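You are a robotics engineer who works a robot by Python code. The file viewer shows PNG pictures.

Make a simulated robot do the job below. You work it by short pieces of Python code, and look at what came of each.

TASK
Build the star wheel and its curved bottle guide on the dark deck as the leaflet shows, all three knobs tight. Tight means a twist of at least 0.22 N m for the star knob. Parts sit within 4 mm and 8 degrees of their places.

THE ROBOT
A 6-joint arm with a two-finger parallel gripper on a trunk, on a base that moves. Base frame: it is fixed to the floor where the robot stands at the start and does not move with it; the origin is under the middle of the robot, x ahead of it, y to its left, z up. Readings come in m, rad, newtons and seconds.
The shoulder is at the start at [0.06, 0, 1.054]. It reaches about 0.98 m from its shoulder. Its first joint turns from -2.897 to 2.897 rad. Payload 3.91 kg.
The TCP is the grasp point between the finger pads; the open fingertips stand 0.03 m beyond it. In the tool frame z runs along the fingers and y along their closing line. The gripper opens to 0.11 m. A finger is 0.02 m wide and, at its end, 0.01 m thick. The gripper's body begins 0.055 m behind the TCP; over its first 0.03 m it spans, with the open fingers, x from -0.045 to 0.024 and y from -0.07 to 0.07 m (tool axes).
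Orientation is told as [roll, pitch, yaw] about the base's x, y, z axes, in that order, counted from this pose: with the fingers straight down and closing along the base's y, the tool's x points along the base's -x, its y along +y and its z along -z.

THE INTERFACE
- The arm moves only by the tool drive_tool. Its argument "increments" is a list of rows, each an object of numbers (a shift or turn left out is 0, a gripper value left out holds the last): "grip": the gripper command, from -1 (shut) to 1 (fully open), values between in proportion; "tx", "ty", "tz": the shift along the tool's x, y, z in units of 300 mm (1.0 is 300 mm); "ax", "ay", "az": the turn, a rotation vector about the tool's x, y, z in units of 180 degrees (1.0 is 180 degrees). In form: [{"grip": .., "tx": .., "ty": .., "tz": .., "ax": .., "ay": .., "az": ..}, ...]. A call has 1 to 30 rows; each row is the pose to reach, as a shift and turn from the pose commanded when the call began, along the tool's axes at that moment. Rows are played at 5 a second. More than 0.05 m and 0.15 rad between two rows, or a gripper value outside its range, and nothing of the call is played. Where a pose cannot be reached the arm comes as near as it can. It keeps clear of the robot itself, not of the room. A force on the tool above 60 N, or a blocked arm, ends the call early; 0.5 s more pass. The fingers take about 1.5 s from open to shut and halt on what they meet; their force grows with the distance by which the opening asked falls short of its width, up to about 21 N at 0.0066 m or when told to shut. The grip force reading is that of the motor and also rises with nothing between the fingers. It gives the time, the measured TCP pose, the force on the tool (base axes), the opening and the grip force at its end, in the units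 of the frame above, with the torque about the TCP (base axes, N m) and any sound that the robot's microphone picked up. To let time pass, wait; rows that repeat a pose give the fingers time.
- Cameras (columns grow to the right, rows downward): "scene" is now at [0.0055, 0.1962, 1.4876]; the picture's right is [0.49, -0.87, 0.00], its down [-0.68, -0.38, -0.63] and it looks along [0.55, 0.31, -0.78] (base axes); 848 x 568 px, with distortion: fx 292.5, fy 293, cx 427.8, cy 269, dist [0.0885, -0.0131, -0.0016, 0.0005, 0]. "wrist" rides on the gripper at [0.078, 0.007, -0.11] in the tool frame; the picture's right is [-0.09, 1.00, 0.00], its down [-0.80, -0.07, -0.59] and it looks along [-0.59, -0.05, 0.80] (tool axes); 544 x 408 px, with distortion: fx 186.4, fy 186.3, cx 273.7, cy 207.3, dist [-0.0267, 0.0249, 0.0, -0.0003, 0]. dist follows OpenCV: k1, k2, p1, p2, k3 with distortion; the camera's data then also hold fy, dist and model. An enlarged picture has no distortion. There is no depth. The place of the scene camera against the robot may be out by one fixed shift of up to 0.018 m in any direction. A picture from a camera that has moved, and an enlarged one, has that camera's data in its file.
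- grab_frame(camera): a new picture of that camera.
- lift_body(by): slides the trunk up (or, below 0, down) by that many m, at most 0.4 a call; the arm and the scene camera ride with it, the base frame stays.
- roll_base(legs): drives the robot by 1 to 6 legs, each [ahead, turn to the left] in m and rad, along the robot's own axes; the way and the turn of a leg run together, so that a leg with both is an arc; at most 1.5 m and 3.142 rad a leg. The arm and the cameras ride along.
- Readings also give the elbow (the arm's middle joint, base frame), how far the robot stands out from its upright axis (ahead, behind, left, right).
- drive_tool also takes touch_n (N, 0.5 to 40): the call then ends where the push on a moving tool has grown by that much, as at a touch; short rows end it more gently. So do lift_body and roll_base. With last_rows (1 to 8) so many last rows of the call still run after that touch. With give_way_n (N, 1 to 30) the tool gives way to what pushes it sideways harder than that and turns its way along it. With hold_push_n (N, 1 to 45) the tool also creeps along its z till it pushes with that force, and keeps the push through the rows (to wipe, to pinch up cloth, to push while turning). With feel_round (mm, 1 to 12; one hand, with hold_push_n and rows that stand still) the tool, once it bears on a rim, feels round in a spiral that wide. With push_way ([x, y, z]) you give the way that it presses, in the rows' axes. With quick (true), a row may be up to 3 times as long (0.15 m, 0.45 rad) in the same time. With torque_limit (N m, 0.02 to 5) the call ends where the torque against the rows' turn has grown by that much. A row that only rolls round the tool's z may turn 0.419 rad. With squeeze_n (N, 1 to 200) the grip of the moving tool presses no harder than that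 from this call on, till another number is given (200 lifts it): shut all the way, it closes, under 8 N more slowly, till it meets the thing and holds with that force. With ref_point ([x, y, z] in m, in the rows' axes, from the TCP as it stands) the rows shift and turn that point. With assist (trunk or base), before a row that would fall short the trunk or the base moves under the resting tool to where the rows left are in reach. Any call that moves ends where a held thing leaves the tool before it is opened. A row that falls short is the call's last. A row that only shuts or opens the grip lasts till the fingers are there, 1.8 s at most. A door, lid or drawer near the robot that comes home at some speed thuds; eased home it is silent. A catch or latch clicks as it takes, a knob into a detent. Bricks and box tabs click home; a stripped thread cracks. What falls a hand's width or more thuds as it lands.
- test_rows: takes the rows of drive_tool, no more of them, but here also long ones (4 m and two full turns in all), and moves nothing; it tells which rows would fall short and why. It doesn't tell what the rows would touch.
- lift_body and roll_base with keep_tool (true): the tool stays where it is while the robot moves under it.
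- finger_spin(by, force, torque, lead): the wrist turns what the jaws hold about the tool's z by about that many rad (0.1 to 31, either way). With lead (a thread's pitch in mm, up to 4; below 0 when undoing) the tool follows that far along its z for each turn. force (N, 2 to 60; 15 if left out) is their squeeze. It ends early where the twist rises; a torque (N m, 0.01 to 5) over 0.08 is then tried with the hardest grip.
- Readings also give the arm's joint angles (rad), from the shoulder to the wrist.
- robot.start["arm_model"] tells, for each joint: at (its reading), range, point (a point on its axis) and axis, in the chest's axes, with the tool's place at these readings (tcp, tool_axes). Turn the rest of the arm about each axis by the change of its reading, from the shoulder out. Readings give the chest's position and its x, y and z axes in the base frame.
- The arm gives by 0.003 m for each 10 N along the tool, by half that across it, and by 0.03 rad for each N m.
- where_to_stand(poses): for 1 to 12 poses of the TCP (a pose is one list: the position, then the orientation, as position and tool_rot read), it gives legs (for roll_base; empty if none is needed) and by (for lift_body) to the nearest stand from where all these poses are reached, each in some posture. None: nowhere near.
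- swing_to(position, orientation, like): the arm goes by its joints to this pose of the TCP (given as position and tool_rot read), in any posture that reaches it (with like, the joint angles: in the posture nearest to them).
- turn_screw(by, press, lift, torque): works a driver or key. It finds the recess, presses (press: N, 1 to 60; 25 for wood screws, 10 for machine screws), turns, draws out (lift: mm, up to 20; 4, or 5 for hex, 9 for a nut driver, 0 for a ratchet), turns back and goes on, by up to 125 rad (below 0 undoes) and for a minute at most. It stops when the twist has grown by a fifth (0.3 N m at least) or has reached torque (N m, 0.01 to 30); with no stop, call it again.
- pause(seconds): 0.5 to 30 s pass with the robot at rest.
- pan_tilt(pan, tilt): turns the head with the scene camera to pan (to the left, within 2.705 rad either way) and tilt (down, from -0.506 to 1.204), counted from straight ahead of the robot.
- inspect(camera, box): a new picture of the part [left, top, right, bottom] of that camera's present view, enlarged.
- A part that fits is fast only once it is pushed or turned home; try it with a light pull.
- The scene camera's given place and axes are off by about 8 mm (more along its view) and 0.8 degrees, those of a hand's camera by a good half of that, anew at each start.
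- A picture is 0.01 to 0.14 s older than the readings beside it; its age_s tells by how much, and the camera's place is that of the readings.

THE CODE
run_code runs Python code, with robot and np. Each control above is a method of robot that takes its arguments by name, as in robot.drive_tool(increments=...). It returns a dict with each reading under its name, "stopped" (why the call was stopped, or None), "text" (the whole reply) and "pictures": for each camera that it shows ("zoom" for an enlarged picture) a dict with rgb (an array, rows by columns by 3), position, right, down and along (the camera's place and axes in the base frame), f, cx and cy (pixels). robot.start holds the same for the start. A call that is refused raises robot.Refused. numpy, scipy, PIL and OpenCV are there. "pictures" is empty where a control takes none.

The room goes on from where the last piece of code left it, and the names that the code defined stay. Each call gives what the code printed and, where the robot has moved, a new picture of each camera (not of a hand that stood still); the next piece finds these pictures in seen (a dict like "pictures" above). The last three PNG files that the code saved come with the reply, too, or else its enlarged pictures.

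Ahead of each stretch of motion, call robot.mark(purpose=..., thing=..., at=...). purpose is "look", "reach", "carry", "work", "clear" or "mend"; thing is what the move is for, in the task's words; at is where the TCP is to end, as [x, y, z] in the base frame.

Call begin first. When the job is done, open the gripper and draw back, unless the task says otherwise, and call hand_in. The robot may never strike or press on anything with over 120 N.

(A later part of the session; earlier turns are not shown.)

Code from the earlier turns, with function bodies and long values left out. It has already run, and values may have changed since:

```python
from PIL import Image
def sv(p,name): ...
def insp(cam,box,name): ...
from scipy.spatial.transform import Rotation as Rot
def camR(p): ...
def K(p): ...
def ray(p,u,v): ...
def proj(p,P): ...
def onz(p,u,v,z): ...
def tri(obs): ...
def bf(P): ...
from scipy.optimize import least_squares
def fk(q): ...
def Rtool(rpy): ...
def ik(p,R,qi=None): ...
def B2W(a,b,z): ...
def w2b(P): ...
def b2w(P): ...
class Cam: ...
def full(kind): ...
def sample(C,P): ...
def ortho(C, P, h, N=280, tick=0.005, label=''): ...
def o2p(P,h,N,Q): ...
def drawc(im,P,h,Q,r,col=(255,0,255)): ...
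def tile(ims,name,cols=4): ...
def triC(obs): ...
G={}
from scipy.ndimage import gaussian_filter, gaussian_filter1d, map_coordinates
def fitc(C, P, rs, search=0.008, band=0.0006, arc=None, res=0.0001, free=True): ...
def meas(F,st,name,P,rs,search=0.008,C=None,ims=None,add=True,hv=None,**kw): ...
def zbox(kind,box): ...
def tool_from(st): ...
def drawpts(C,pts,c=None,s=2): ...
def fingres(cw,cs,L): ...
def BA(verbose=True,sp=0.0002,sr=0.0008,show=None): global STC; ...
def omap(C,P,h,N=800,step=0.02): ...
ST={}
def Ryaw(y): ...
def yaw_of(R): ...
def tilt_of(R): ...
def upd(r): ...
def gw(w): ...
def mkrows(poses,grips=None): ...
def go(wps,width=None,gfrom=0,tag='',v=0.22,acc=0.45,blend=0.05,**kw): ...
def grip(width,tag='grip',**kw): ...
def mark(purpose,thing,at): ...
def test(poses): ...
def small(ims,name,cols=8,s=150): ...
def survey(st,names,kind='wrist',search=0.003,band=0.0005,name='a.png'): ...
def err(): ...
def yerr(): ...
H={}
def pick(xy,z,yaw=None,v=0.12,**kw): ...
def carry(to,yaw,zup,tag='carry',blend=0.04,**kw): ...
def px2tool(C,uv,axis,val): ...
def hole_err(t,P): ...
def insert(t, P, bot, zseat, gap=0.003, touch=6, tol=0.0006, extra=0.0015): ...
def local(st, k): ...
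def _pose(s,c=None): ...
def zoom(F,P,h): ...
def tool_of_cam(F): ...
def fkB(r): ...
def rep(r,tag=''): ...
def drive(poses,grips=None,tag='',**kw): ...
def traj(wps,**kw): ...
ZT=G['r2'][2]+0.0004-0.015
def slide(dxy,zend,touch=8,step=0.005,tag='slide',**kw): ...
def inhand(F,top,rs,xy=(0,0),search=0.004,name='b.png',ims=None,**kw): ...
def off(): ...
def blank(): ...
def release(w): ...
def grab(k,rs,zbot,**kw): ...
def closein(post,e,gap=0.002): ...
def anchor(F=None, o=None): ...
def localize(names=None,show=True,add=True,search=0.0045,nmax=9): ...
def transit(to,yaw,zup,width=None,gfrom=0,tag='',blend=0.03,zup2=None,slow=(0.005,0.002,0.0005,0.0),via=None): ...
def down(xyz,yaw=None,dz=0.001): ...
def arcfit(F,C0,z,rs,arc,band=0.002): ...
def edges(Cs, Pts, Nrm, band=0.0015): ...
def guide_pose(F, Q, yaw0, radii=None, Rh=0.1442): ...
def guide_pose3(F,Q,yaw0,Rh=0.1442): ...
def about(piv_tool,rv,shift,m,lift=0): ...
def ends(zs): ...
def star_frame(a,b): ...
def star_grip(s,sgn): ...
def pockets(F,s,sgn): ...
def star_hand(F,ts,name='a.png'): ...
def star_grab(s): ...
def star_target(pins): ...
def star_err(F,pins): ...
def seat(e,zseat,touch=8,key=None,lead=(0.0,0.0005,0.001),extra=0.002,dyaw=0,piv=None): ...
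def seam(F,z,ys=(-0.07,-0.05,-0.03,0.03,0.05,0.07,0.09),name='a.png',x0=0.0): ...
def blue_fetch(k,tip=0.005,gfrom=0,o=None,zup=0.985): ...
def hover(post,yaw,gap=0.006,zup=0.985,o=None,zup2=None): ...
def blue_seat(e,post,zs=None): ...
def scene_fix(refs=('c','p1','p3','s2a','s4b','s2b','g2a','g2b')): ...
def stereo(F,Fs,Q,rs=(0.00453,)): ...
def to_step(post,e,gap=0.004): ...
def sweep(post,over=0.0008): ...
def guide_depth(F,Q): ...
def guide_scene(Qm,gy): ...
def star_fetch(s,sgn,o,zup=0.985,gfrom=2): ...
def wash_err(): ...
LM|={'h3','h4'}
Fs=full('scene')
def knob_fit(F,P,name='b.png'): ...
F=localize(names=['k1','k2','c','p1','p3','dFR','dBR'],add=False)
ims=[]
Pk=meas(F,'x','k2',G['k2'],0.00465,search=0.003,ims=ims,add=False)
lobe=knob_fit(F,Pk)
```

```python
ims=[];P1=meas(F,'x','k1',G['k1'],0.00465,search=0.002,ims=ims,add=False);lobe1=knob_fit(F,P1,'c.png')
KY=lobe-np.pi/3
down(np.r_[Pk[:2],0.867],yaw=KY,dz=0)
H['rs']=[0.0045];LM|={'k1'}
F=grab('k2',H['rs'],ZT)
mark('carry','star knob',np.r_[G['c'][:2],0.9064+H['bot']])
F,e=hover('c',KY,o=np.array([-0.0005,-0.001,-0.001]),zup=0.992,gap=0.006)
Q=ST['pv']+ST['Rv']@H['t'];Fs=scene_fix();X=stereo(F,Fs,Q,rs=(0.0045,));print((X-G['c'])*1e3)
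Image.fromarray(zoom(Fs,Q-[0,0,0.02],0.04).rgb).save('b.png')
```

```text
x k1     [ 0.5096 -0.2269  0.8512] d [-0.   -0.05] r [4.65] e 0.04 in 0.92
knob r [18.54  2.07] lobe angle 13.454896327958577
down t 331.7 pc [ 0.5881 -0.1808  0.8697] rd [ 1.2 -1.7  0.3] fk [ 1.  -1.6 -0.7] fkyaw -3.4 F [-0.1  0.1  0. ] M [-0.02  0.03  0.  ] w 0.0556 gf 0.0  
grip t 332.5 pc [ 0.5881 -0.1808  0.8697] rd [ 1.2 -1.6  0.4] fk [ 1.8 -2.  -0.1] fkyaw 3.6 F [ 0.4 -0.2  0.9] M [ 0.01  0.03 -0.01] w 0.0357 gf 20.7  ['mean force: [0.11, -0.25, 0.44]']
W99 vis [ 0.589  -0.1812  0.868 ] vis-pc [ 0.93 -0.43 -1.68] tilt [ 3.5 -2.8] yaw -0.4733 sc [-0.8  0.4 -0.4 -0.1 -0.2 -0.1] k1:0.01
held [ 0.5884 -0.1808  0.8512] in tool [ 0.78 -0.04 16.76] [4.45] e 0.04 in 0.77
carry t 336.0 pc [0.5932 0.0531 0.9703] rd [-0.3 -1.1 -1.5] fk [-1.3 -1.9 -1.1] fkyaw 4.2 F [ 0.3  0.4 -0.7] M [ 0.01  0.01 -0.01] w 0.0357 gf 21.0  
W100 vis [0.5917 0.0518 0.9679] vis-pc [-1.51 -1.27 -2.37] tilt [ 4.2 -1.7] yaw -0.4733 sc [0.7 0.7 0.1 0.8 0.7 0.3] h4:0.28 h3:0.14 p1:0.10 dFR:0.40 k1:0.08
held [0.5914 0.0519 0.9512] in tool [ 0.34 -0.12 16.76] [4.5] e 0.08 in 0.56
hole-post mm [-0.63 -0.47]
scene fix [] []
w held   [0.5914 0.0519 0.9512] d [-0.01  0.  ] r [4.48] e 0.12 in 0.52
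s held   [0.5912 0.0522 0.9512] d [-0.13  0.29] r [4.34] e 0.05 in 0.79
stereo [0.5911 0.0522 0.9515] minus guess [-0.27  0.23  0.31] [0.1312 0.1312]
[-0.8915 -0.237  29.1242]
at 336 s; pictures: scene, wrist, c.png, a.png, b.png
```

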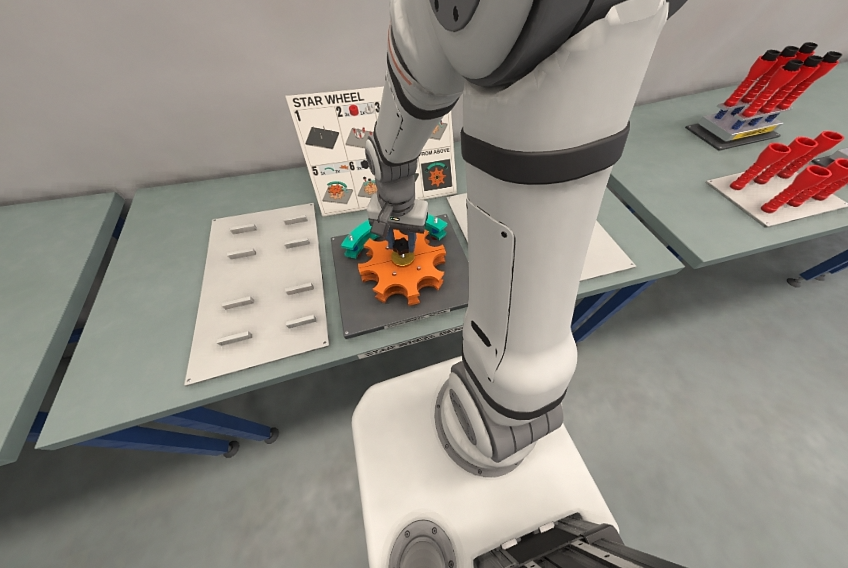

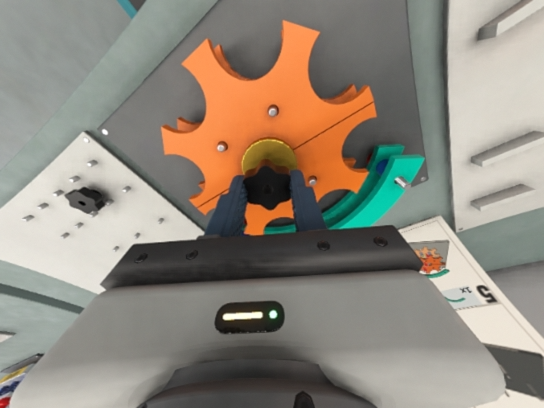

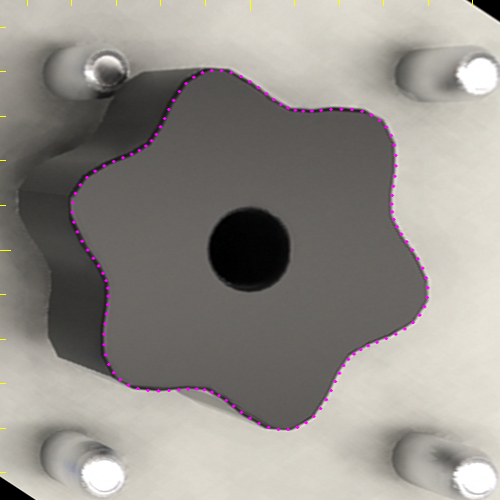

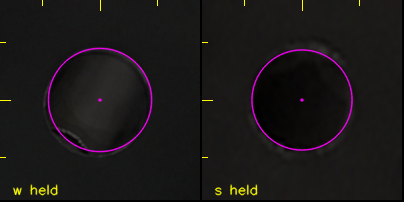

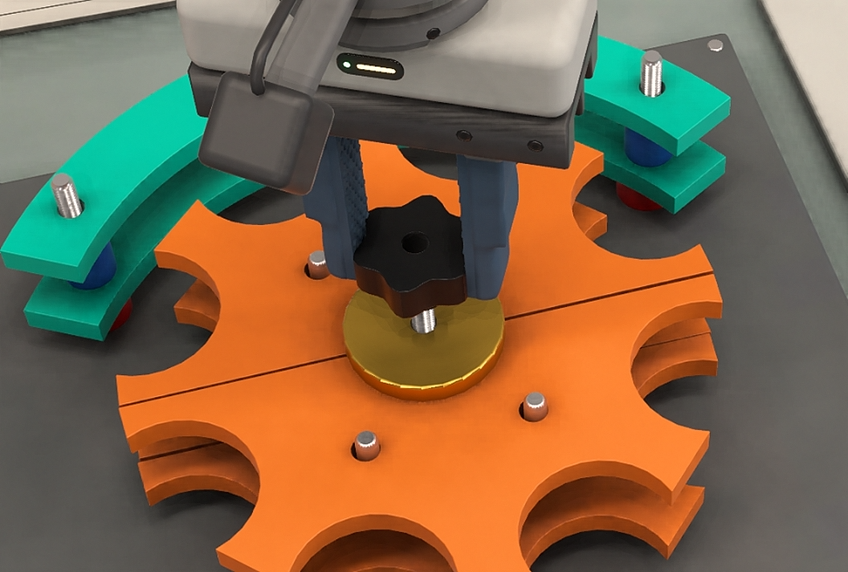

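```python
F,h=seat(np.array([-0.0005,-0.0003]),0.9064,touch=4,lead=(0.001,0.0025),extra=0)
print('knob bottom below stud top mm',(G['c'][2]-(ST['pv'][2]-H['bot']))*1e3,'axis off',((ST['pv']+ST['Rv']@[0,0,H['bot']]-G['c'])*1e3)[:2])
Q,t=inhand(F,H['top'],H['rs'],xy=H['t'][:2],search=0.002)
Fs=full('scene');Image.fromarray(zoom(Fs,Q-[0,0,0.02],0.04).rgb).save('a.png');print(ST['r']['text'])
```

```text
seat t 337.4 pc [0.5937 0.0534 0.9646] rd [ 0.5 -1.8  0.2] fk [-0.1 -1.2 -0.2] fkyaw 4.2 F [-0.3  0.4  0.4] M [-0.01  0.02  0.02] w 0.0357 gf 21.2 stopped in row 5: the force on the tool changed by as much as was asked; the commanded pose now lies on the row's line, as far along as the tool got 
W101 vis [0.5931 0.0527 0.963 ] vis-pc [-0.64 -0.69 -1.52] tilt [ 4.3 -0.6] yaw -0.4736 sc [-0.1 -0.4  0.1  0.7  0.5  0.6] h4:0.32 h3:0.10 p1:0.12 dFR:0.10 k1:0.10
above seat mm 15.7
knob bottom below stud top mm 0.24636155796786685 axis off [1.0976 0.4615]
held [0.5926 0.0532 0.9463] in tool [ 0.58  0.2  16.76] [4.6] e 0.11 in 0.58
clock: 337.4
position: [0.4175, 0.426, 0.9648]
tool_rot: [0.004, -0.004, 0.235]
ft_force: [-0.5, 0.1, 0.4]
moment: [-0.02, 0.01, 0.02]
width: 0.0357
finger_force: 21.2
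joint angles: [-0.124, 0.192, 0.0, 2.293, 0.002, 0.651, 0.613]
elbow: [0.2473, 0.2349, 1.443]
joints allow a turn about the tool's z of: [2.269, -3.491]
trunk travel left (down, up): [-0.479, 0.131]
robot x, y, heading: [0.1258, 0.1093, 0.733]
stands out: [0.478, 0.26, 0.263, 0.263]
chest position: [0.128, 0.1075, 1.0539]
chest axes: [[0.747, 0.6648, -0.0004], [-0.6648, 0.747, -0.0001], [0.0003, 0.0003, 1.0]]
head pan, tilt: [-0.3, 0.977]
stopped in row 5: the force on the tool changed by as much as was asked; the commanded pose now lies on the row's line, as far along as the tool got
at 337 s; pictures: scene, wrist, b.png, a.png
```

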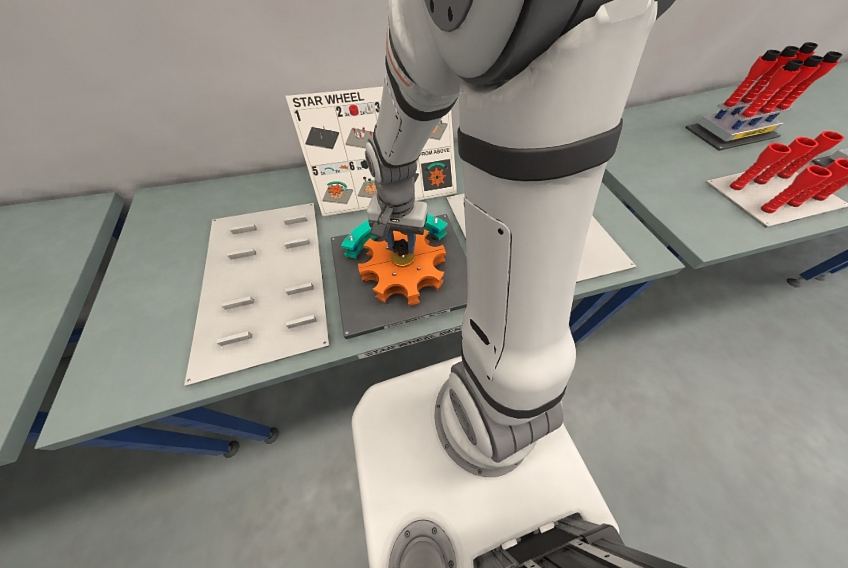

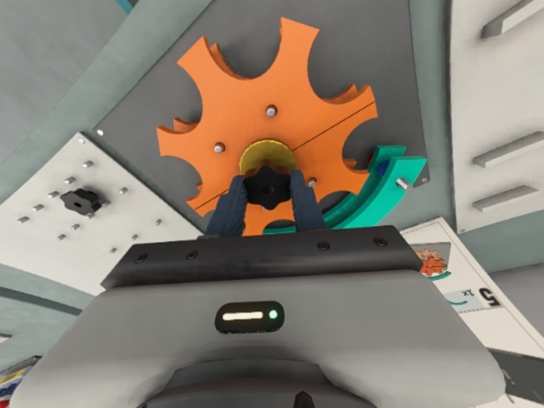

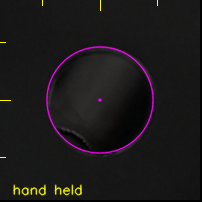

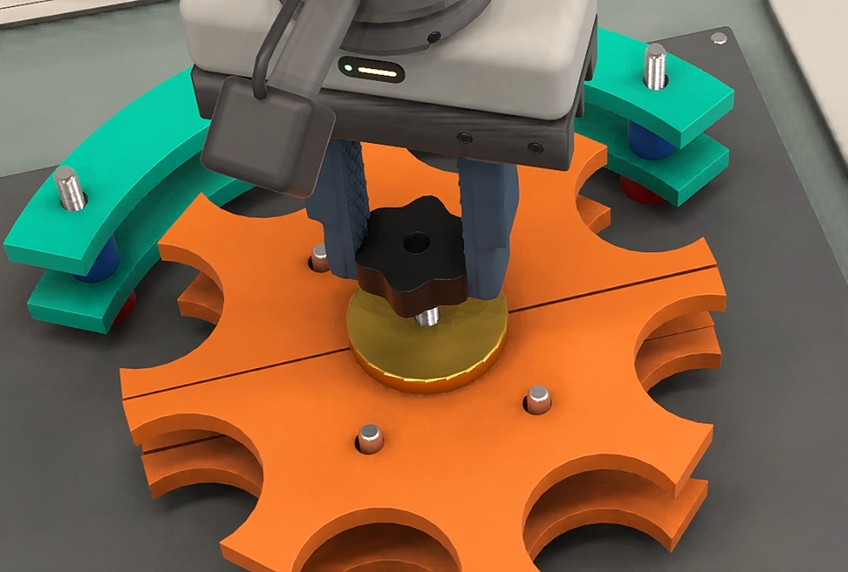

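```python
mark('work','star knob',np.r_[G['c'][:2],0.9064+H['bot']])
p=ST['pc'].copy();R=ST['Rc'].copy();z0=ST['pv'][2]
r=drive([(p+np.r_[-0.0010*s,-0.0008*s,-d],R) for s,d in ((0.3,0.001),(0.6,0.0015),(1,0.002),(1,0.002),(1,0.002))],tag='centre')
F=localize();print('sank',(z0-ST['pv'][2])*1e3,'axis off',((ST['pv']+ST['Rv']@[0,0,H['bot']]-G['c'])*1e3)[:2])
Q,t=inhand(F,H['top'],H['rs'],xy=H['t'][:2],search=0.002);print((Q-G['c'])*1e3)
Fs=full('scene');Image.fromarray(zoom(Fs,Q-[0,0,0.02],0.04).rgb).save('a.png')
```

```text
centre t 338.5 pc [0.5927 0.0526 0.9626] rd [ 0.8 -0.6  0.3] fk [-0.1 -1.6  0.8] fkyaw 3.7 F [ 0.6  0.2 -0.7] M [-0.02 -0.05 -0.01] w 0.0357 gf 21.9  ['mean force: [1.24, 0.59, 0.03]']
W102 vis [0.5921 0.052  0.9618] vis-pc [-0.64 -0.6  -0.75] tilt [ 3.8 -3.4] yaw -0.4736 sc [-1.3  0.8  0.8  1.   0.8  0.2] h4:0.29 h3:0.11 p1:0.10 dFR:0.39 k1:0.08
sank 1.2295428519347729 axis off [ 0.2089 -0.2658]
held [0.5917 0.0524 0.945 ] in tool [ 0.48  0.11 16.76] [4.62] e 0.11 in 0.53
[-0.2498 -0.0435 22.7028]
at 339 s; pictures: scene, wrist, b.png, a.png
```

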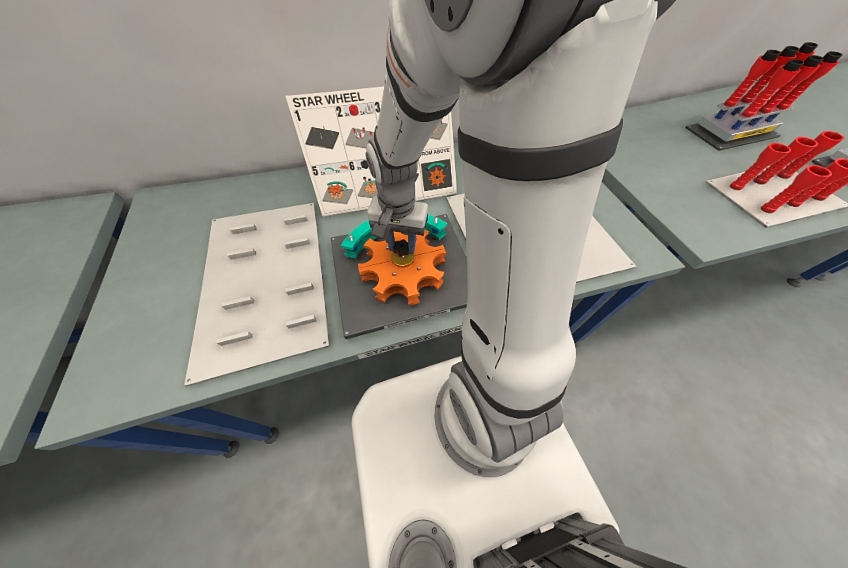

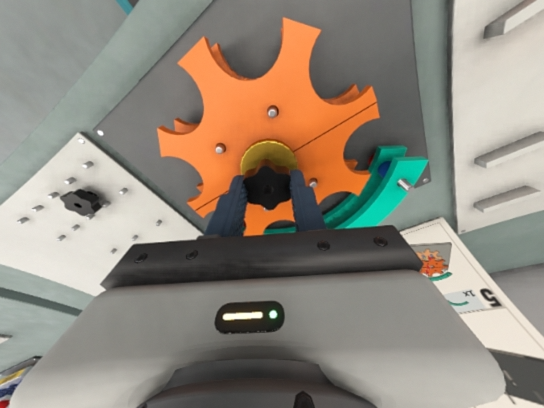

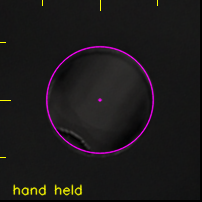

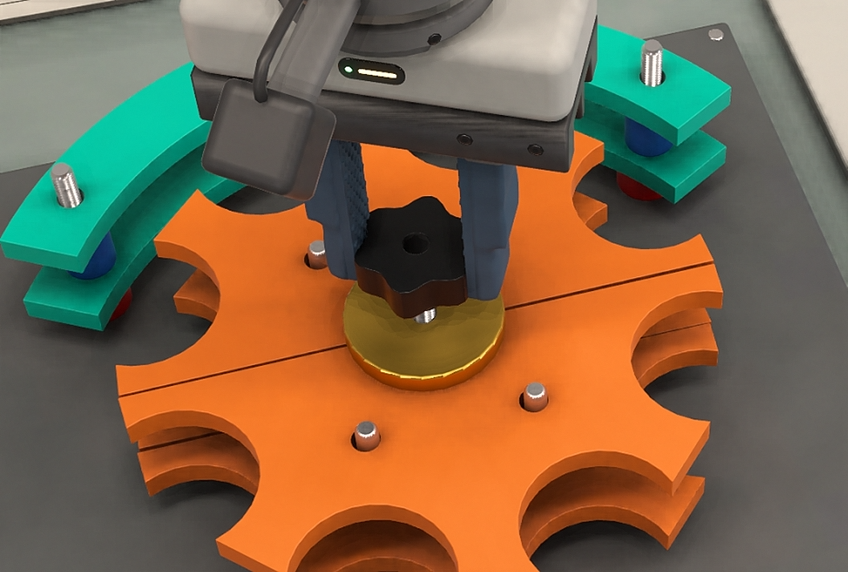

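```python
F,h=seat(np.zeros(2),0.9064,touch=5,lead=(0.002,),extra=0)
print('knob bottom below stud top mm',(G['c'][2]-(ST['pv'][2]-H['bot']))*1e3,'axis off',((ST['pv']+ST['Rv']@[0,0,H['bot']]-G['c'])*1e3)[:2])
Q,t=inhand(F,H['top'],H['rs'],xy=H['t'][:2],search=0.002)
Fs=full('scene');Image.fromarray(zoom(Fs,Q-[0,0,0.02],0.04).rgb).save('a.png')
```

```text
seat t 339.9 pc [0.5927 0.0526 0.9544] rd [ 1.4 -1.   0.6] fk [ 0.6 -2.  -0.6] fkyaw 2.1 F [-0.7  0.3  0.7] M [ 0.04 -0.05  0.03] w 0.0357 gf 20.6 stopped in row 4: the force on the tool changed by as much as was asked; the commanded pose now lies on the row's line, as far along as the tool got 
W103 vis [0.5926 0.0519 0.9528] vis-pc [-0.14 -0.69 -1.61] tilt [ 4.2 -3.4] yaw -0.4735 sc [ 0.4  0.5  1.1  0.8  0.9 -0.3] h4:0.18 h3:0.22 p1:0.08 dFR:0.46 k1:0.07
above seat mm 5.4
knob bottom below stud top mm 10.524373811664267 axis off [ 0.7056 -0.3341]
held [0.5922 0.0521 0.936 ] in tool [ 0.48 -0.06 16.76] [4.67] e 0.04 in 0.68
at 340 s; pictures: scene, wrist, b.png, a.png
```

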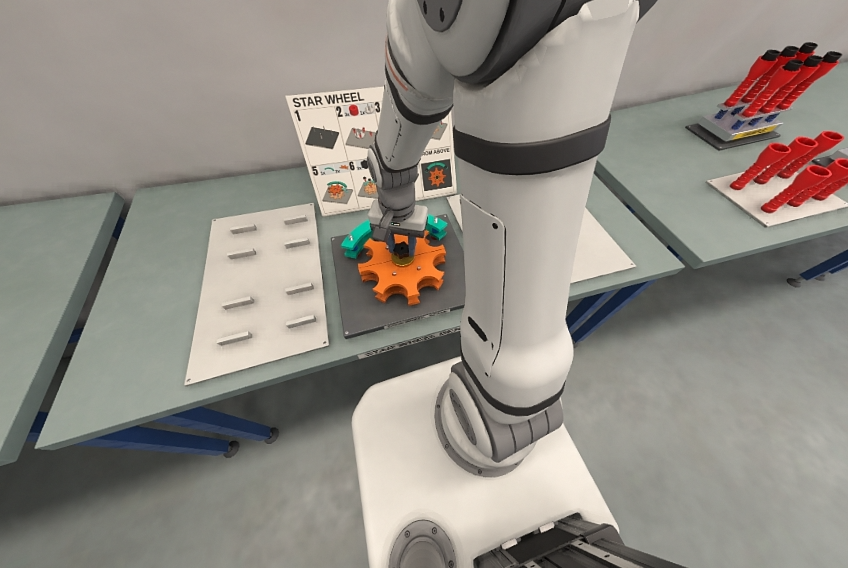

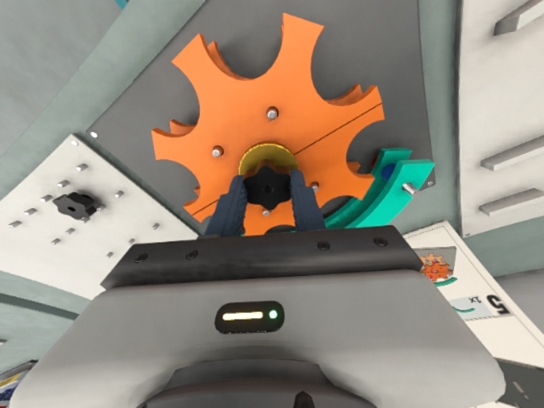

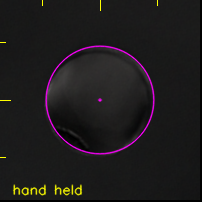

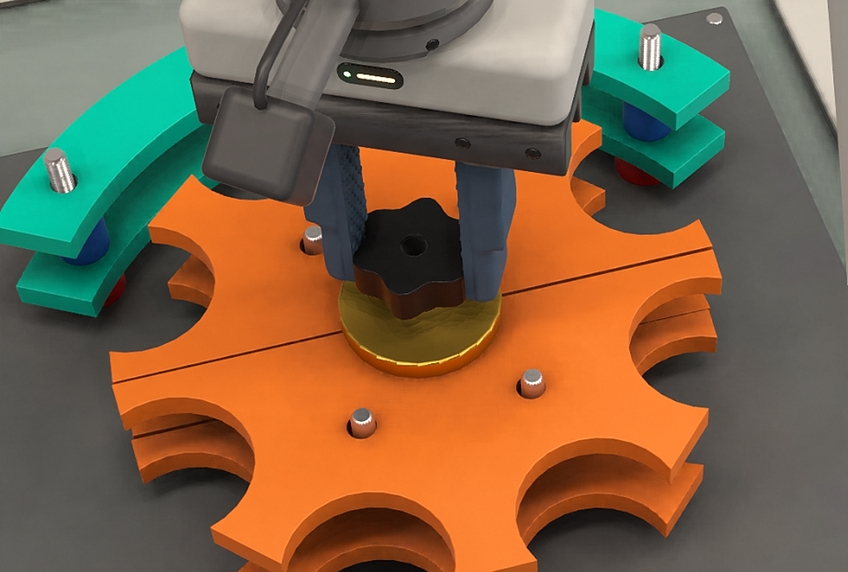

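```python
mark('work','star knob',np.r_[G['c'][:2],0.9064+H['bot']])
r=robot.finger_spin(by=31,force=15,torque=0.33,lead=1.25);upd(r);print(r['text'])
ST['pc']=(ST['p']+fkB(r)[0])/2
F=localize()
Fs=full('scene');Image.fromarray(zoom(Fs,np.r_[G['c'][:2],0.915],0.04).rgb).save('a.png')
```

```text
clock: 398.4
position: [0.417, 0.4251, 0.9504]
tool_rot: [-0.007, -0.007, -1.673]
ft_force: [0.6, 0.3, 0.3]
mean force: [-0.13, -0.23, 0.07]
moment: [-0.01, -0.01, -0.03]
width: 0.0546
finger_force: 0.1
joint angles: [-0.124, 0.227, 0.0, 2.299, 0.0, 0.627, 2.525]
elbow: [0.2541, 0.2417, 1.4328]
trunk travel left (down, up): [-0.479, 0.131]
robot x, y, heading: [0.1258, 0.1093, 0.733]
stands out: [0.516, 0.26, 0.263, 0.263]
chest position: [0.1278, 0.1072, 1.0539]
chest axes: [[0.747, 0.6648, -0.0001], [-0.6648, 0.747, 0.0], [0.0, 0.0001, 1.0]]
head pan, tilt: [-0.3, 0.977]
fingers rolled: 17.628
strokes: 7
W104 vis [0.5921 0.0522 0.9494] vis-pc [-0.48  0.71 -0.77] tilt [0.1 8. ] yaw -2.3814 sc [-0.7  2.1 -0.3 -0.7 -0.2 -1.5] h3:0.57 p3:0.02 dFL:0.05
at 398 s; pictures: scene, wrist, a.png
```

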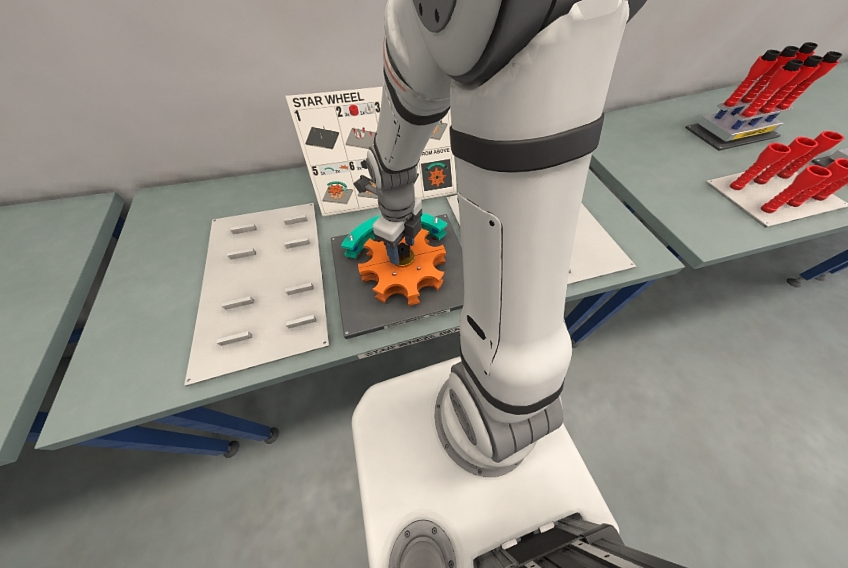

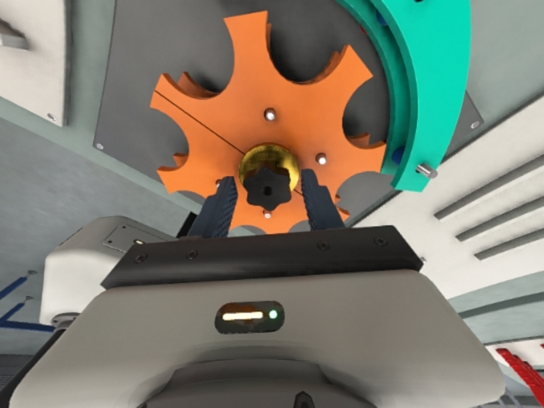

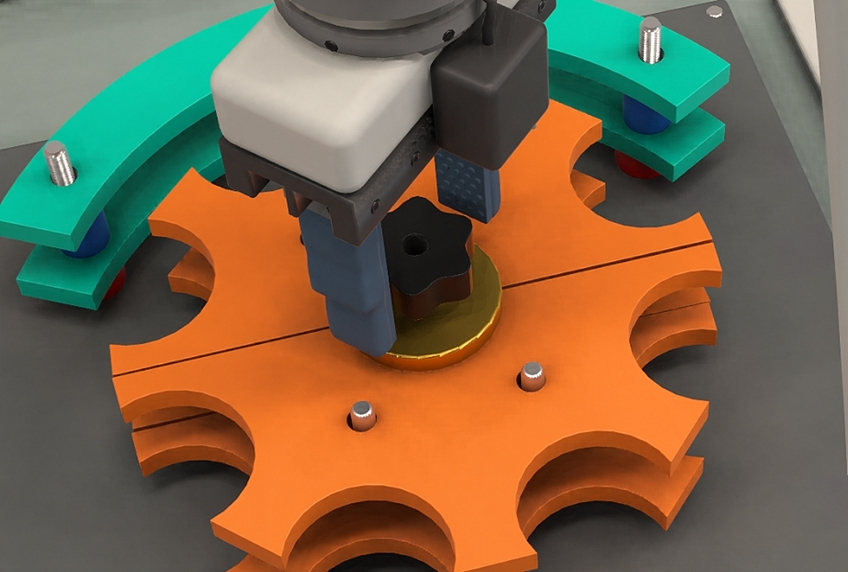

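```python
def knob_z(post,z0):
    Fs=full('scene');ims=[];P=np.r_[G[post][:2],z0]
    Q=meas(Fs,'s','knob',P,0.0045,search=0.005,ims=ims,add=False);o,_=Fs.pose();v=(Q-o);hv=v[:2]/np.linalg.norm(v[:2])
    s=((P-o)[:2]@hv)/(v[:2]@hv);X=o+v*s;print('knob top z by scene %.4f'%X[2],'side off %.2f'%(np.linalg.norm((X-P)[:2])*1e3));tile(ims,'b.png');return X[2]
knob_z('c',0.9325)
r=robot.finger_spin(by=20,force=15,torque=0.33,lead=1.25);upd(r);print(r['text'])
ST['pc']=(ST['p']+fkB(r)[0])/2
F=localize();knob_z('c',0.931)
Fs=full('scene');Image.fromarray(zoom(Fs,np.r_[G['c'][:2],0.915],0.04).rgb).save('a.png')
```

```text
s knob   [0.5923 0.0521 0.9325] d [ 0.31 -0.36] r [4.31] e 0.06 in 0.72
knob top z by scene 0.9330 side off 0.31
clock: 442.2
position: [0.4157, 0.4253, 0.9494]
tool_rot: [0.008, 0.008, 0.239]
ft_force: [-0.7, 0.1, 0.0]
mean force: [-0.14, -0.16, -0.02]
moment: [0.01, 0.01, 0.04]
width: 0.0546
finger_force: 0.0
joint angles: [-0.117, 0.227, 0.0, 2.304, 0.016, 0.613, 0.595]
elbow: [0.2541, 0.2417, 1.4328]
trunk travel left (down, up): [-0.479, 0.131]
robot x, y, heading: [0.1258, 0.1093, 0.733]
stands out: [0.478, 0.26, 0.263, 0.263]
chest position: [0.1278, 0.1072, 1.0539]
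chest axes: [[0.747, 0.6648, -0.0001], [-0.6648, 0.747, 0.0], [0.0, 0.0001, 1.0]]
head pan, tilt: [-0.3, 0.977]
fingers rolled: 8.098
strokes: 5
stopped: the twist at the wrist rose to the torque asked for
W105 vis [0.592  0.0521 0.9474] vis-pc [-0.43  0.51 -1.7 ] tilt [12.3  6.4] yaw -0.4727 sc [0.8 0.5 0.2 1.3 0.6 0.1] h4:0.18 h3:0.25 p1:0.12 dFR:0.17 k1:0.11
s knob   [0.5922 0.052  0.931 ] d [ 0.25 -0.36] r [4.36] e 0.08 in 0.59
knob top z by scene 0.9314 side off 0.32
at 442 s; pictures: scene, wrist, b.png, a.png
```

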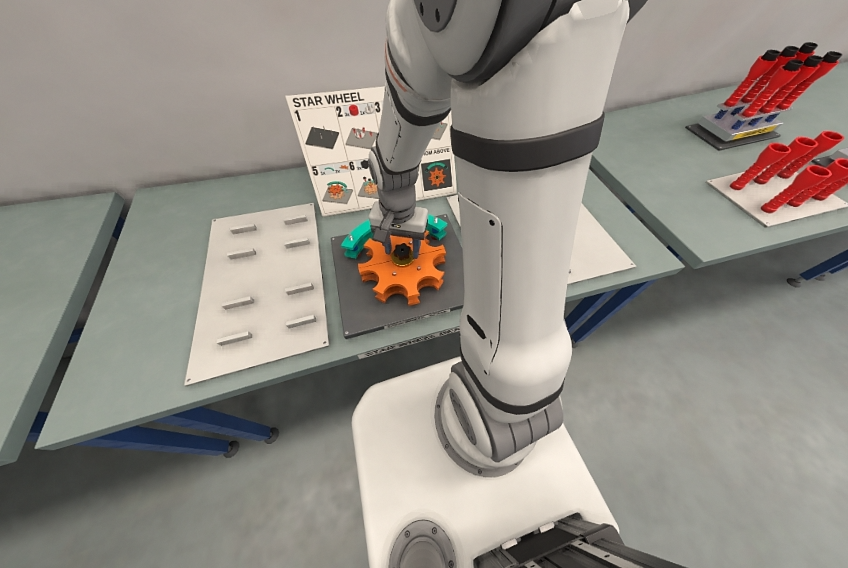

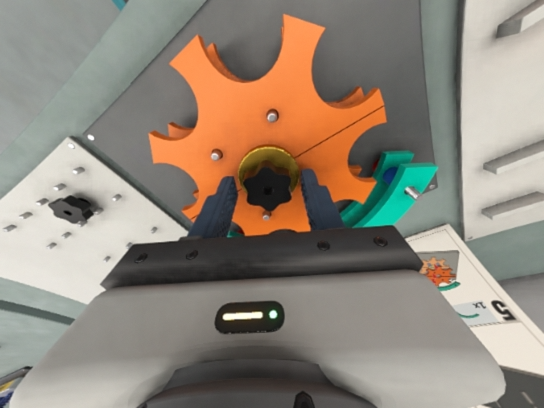

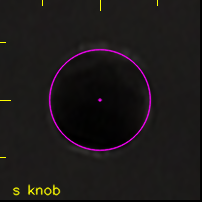

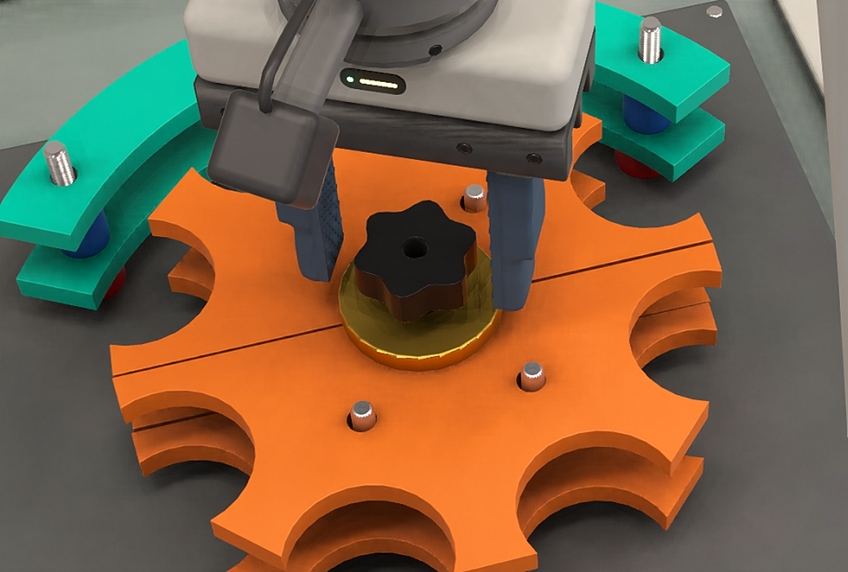

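```python
ST['pc']=ST['pv']-np.array([-0.0005,-0.0005,-0.0012])
KY=lobe1
mark('clear','star knob',ST['pc']+[0,0,0.05])
mark('reach','guide knob',np.r_[G['k1'][:2],0.869])
transit(np.r_[G['k1'][:2],0.897]-np.array([0.0,-0.001,-0.001]),KY,0.995,tag='reach',zup2=0.97,width=0.056,blend=0.025)
G['k1'][2]=0.8512
F=localize(names=['k1','c','p1','p3','dFR','dBR'],add=False)
ims=[];Pk=meas(F,'x','k1',G['k1'],0.00465,search=0.004,ims=ims,add=False);tile(ims,'a.png')
lobe=knob_fit(F,Pk);print(tilt_of(fkB(ST['r'])[1]),tilt_of(ST['R']))
```

```text
reach t 446.1 pc [ 0.5096 -0.2259  0.898 ] rd [ 0.8 -1.2 -3.1] fk [ 0.8 -0.9 -2.6] fkyaw 3.1 F [-0.5  0.2 -0.8] M [ 0.02 -0.02  0.01] w 0.0556 gf 0.1  
W106 vis [ 0.5095 -0.2253  0.8958] vis-pc [-0.1   0.62 -2.18] tilt [11.6  4.2] yaw 0.2357 sc [ 0.6  0.5 -1.3 -0.   0.2  1. ] k1:0.77 dFR:0.04
x k1     [ 0.5103 -0.2265  0.8512] d [0.68 0.42] r [4.5] e 0.04 in 0.78
knob r [18.78  2.13] lobe angle 13.742487969285307
[0.0101 0.0013] [0.0083 0.0041]
at 446 s; pictures: scene, wrist, a.png, b.png
```

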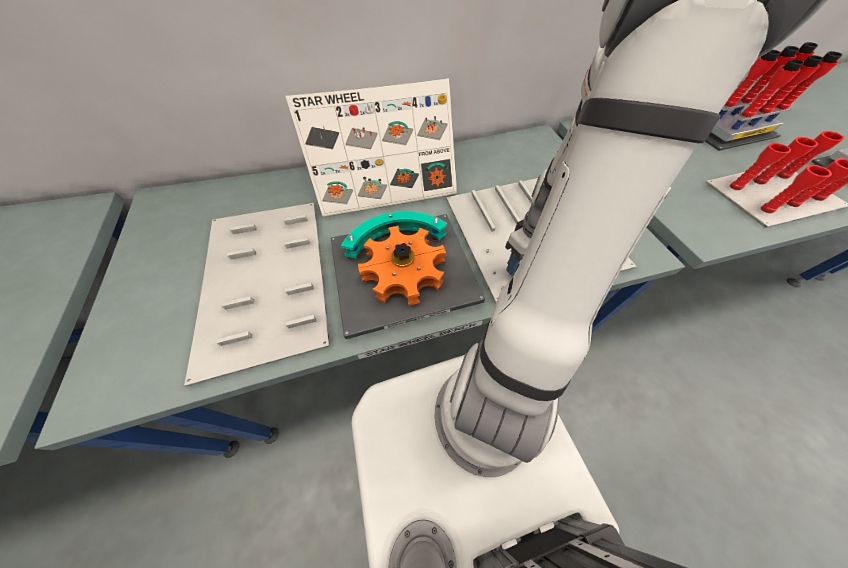

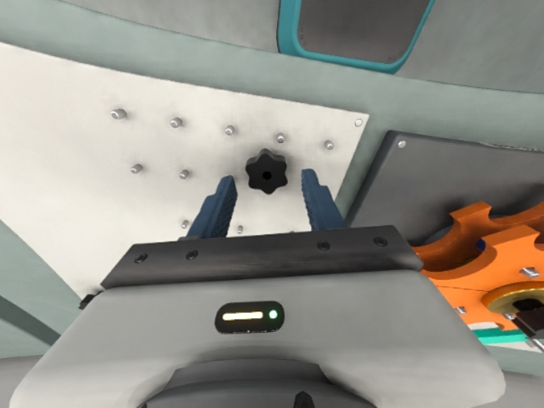

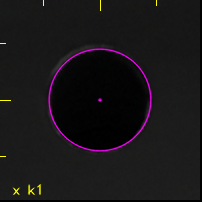

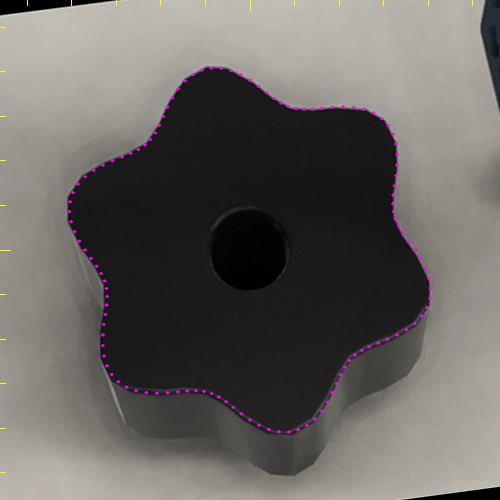

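```python
def knob_fit(F,P,name='b.png'):
    C=zoom(F,P,0.026);an=np.radians(np.arange(0,360,3.));d=np.arange(0.0135,0.0235,0.00005)
    pts=P+d[None,:,None]*np.stack([np.cos(an),np.sin(an),0*an],-1)[:,None,:]
    pr=np.log(sample(C,pts).astype(float).mean(-1)+15);g=abs(gaussian_filter1d(pr,3,axis=1,order=1));rr=d[g.argmax(1)]
    o,_=F.pose();v=(P-o)[:2];w=(np.c_[np.cos(an),np.sin(an)]@v/np.linalg.norm(v))>-0.15
    best=None
    for ph in np.radians([0,15,30,45]):
        f=lambda x:(x[0]+x[1]*np.cos(6*(an-x[2]))-rr*1e3)[w]
        s=least_squares(f,[18,2,ph],loss='cauchy',f_scale=0.3,bounds=([14,0.5,-9],[22,4,9]))
        if best is None or s.cost<best.cost: best=s
    x=best.x;im=ortho(C,P,0.028,N=500)
    for a in an: drawc(im,P,0.028,P+(x[0]+x[1]*np.cos(6*(a-x[2])))*1e-3*np.array([np.cos(a),np.sin(a),0]),0.00005)
    Image.fromarray(im).save(name);print('knob r',x[:2].round(2),'lobe angle',np.degrees(x[2])%60);return x[2]%(np.pi/3),x[0]
def by_knob(F,k,Pk,r0,w=0.7):
    o,_=F.pose();rel=(Pk-o)*(1+w*(18.51/r0-1));d=G[k]-rel-o;F.sc=F.sc+np.r_[F.R0.T@d,0,0,0];ST['pv'],ST['Rv']=tool_of_cam(F);print('shift',d*1e3,ST['pv'])
lobe,r0=knob_fit(F,Pk);by_knob(F,'k1',Pk,r0)
ST['Rc']=Rot.from_rotvec([0.009,0.002,0]).as_matrix()@ST['Rc']
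KY=lobe
down(np.r_[G['k1'][:2],0.8675],yaw=KY,dz=0)
LM-={'k1'}
F=grab('k1',H['rs'],ZT)
mark('carry','guide knob',np.r_[G['p1'][:2],0.8986+H['bot']])
F,e=hover('p1',KY,o=off()+[-0.0005,0,0],zup=0.998,gap=0.007)
Q=ST['pv']+ST['Rv']@H['t'];Fs=scene_fix();X=stereo(F,Fs,Q,rs=(0.0045,));print((X-G['p1'])*1e3)
Image.fromarray(zoom(Fs,Q-[0,0,0.02],0.04).rgb).save('b.png')
```

```text
knob r [18.78  2.13] lobe angle 13.745777608762436
shift [ 0.1138 -0.355  -1.5761] [ 0.5096 -0.2256  0.8942]
down t 447.1 pc [ 0.5096 -0.2272  0.8713] rd [ 1.  -0.7 -3. ] fk [ 1.2 -1.1 -2.7] fkyaw 6.3 F [-0.2 -0.5  0.3] M [ 0.   -0.03  0.02] w 0.0556 gf 0.1  
grip t 447.9 pc [ 0.5096 -0.2272  0.8713] rd [ 1.  -0.6 -3.1] fk [ 1.5 -0.6 -2.5] fkyaw 8.1 F [-0.6  0.7  0.6] M [-0.03 -0.   -0.03] w 0.035 gf 20.8  ['mean force: [-0.11, -0.26, 0.07]']
W107 vis [ 0.5102 -0.2258  0.8682] vis-pc [ 0.64  1.3  -3.04] tilt [0.2 6.7] yaw 0.2477 sc [ 0.9  0.1 -0.7  0.   0.4  0.1] dFR:0.01
held [ 0.5109 -0.2259  0.8512] in tool [-0.71 -0.25 17.02] [4.45] e 0.04 in 0.80
carry t 452.4 pc [0.6844 0.1611 0.9654] rd [-0.   0.1 -0.9] fk [-0.1  0.1 -1.3] fkyaw 9.1 F [-0.2  0.8 -1.5] M [0.04 0.02 0.  ] w 0.035 gf 21.2  
W108 vis [0.6838 0.1619 0.962 ] vis-pc [-0.68  0.84 -3.45] tilt [-0.6  5.3] yaw 0.2459 sc [ 1.2  0.2  0.8 -0.1  0.5 -0. ] p2:0.01
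held [0.6845 0.1619 0.945 ] in tool [-0.82 -0.24 17.02] [4.46] e 0.04 in 0.79
hole-post mm [-0.81 -0.44]
scene fix [] []
w held   [0.6845 0.1619 0.945 ] d [-0.    0.03] r [4.46] e 0.04 in 0.82
s held   [0.6854 0.1616 0.945 ] d [ 0.91 -0.26] r [4.32] e 0.07 in 0.83
stereo [0.6831 0.1616 0.9473] minus guess [-1.4  -0.28  2.33] [0.1837 0.1837]
[-2.2087 -0.7253 33.0579]
at 452 s; pictures: scene, wrist, a.png, b.png
```

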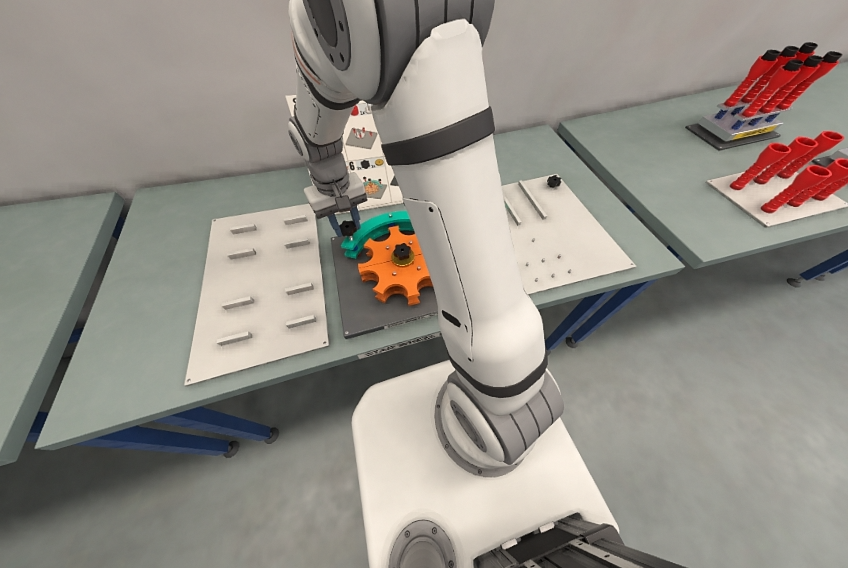

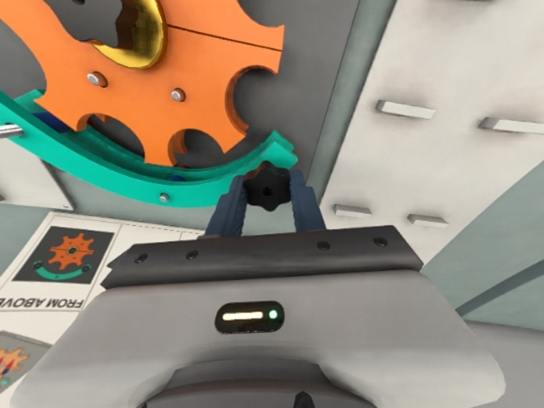

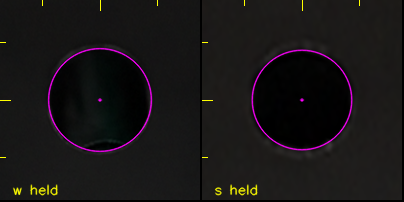

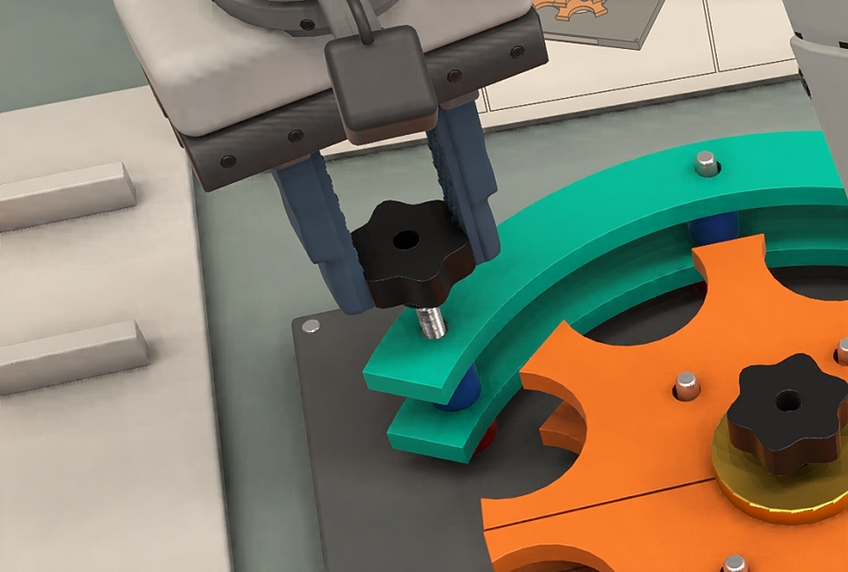

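```python
Fs=full('scene');ims=[];SB={}
for k in ('p2','h1','h2','h3','h4'):
    SB[k]=meas(Fs,'s',k,G[k],0.0024,search=0.0015,ims=ims,add=False,band=0.0003)-G[k]
Kc=meas(Fs,'s','kc',np.r_[G['c'][:2],0.931],0.0044,search=0.0015,ims=ims,add=False)
for k in ('p2','h1','h2'):
    meas(F,'w',k,G[k],0.00225,search=0.002,ims=ims,add=False,band=0.0003)
meas(F,'w','p3',G['p3'],0.003,search=0.002,ims=ims,add=False,band=0.0003)
tile(ims,'a.png',5)
_,r0=knob_fit(F,Q)
```

```text
s p2     [0.7366 0.0505 0.9043] d [ 0.2  -1.12] r [2.54] e 0.05 in 0.51
s h1     [0.6329 0.0806 0.9044] d [ 0.56 -0.72] r [2.5] e 0.02 in 0.56
s h2     [0.6322 0.0226 0.9044] d [ 0.13 -0.77] r [2.51] e 0.02 in 0.52
s h3     [0.552  0.0236 0.9044] d [ 0.01 -0.23] r [2.51] e 0.04 in 0.54
s h4     [0.553  0.0816 0.9044] d [ 0.57 -0.25] r [2.57] e 0.02 in 0.52
s kc     [0.5922 0.052  0.931 ] d [ 0.18 -0.4 ] r [4.36] e 0.06 in 0.70
w p2     [0.7359 0.0509 0.9043] d [-0.45 -0.7 ] r [2.28] e 0.05 in 0.49
w h1     [0.6329 0.0813 0.9044] d [ 0.54 -0.09] r [2.22] e 0.02 in 0.87
w h2     [0.6322 0.0233 0.9044] d [ 0.17 -0.06] r [2.22] e 0.02 in 0.92
w p3     [ 0.678  -0.0696  0.9143] d [ -6.03 -10.98] r [13.46] e 9.00 in 0.00
knob r [18.6   2.04] lobe angle 14.22543777723597
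at 452 s; pictures: a.png, b.png
```

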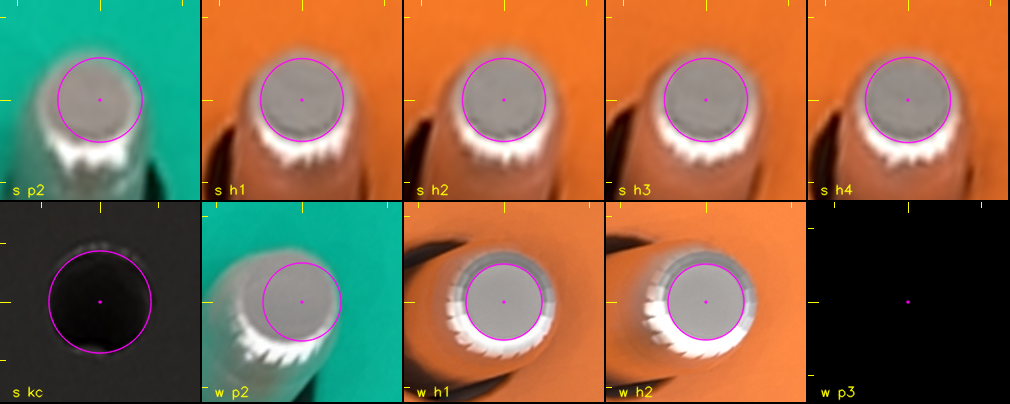

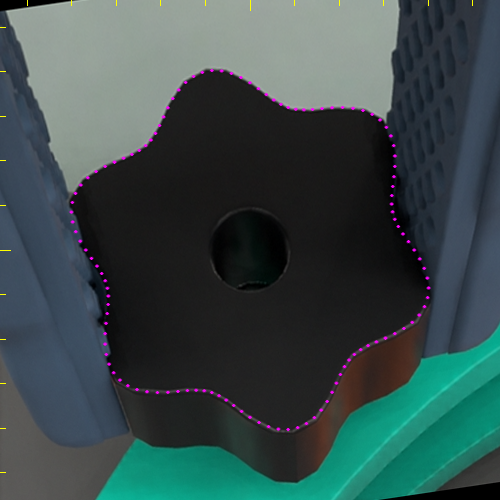

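```python
for k,d in {'h1':(0.35,-0.35),'h2':(-0.05,-0.4),'h3':(-0.15,0.15),'h4':(0.35,0.15)}.items(): G[k]=G[k]+np.r_[d,0]*1e-3
LM|={'h1','h2'};LM-={'p2'}
H['top']-=0.0005;H['bot']-=0.0005;Q,H['t']=inhand(F,H['top'],H['rs'],xy=H['t'][:2],search=0.001)
def knob_down(post,e,zs):
    F,h=seat(np.array(e),zs,touch=5,lead=(0.001,0.0025),extra=0)
    Q=ST['pv']+ST['Rv']@np.r_[H['t'][:2],H['bot']];d=G[post][2]-Q[2]
    print('knob bottom below stud top mm %.1f'%(d*1e3),'hole off',((Q-G[post])*1e3)[:2],'axis off',((ST['pv']+ST['Rv']@[0,0,H['bot']]-G[post])*1e3)[:2])
    Fs=full('scene');Image.fromarray(zoom(Fs,Q,0.04).rgb).save('a.png');return F,d,(Q-G[post])[:2]
F,d,e=knob_down('p1',[-0.00075,-0.00035],0.8986)
```

```text
held [0.6842 0.1618 0.9455] in tool [-0.48 -0.22 16.52] [4.43] e 0.04 in 0.84
seat t 454.5 pc [0.6852 0.1614 0.9457] rd [ 0.5  0.  -0.1] fk [ 0.3 -0.3  0.1] fkyaw 6.5 F [ 3.7 -1.6 -2.5] M [-0.05 -0.09  0.  ] w 0.035 gf 21.2 stopped in row 7: the force on the tool changed by as much as was asked; the commanded pose now lies on the row's line, as far along as the tool got 
W109 vis [0.6851 0.1623 0.9438] vis-pc [-0.08  0.87 -1.9 ] tilt [-1.8  2.6] yaw 0.2458 sc [ 0.5 -1.1  0.4  0.1 -0.   0.8] h1:0.05 h2:0.04
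above seat mm 4.5
knob bottom below stud top mm 11.1 hole off [ 0.2003 -0.1842] axis off [-0.3184 -0.0852]
at 454 s; pictures: scene, wrist, b.png, a.png
```

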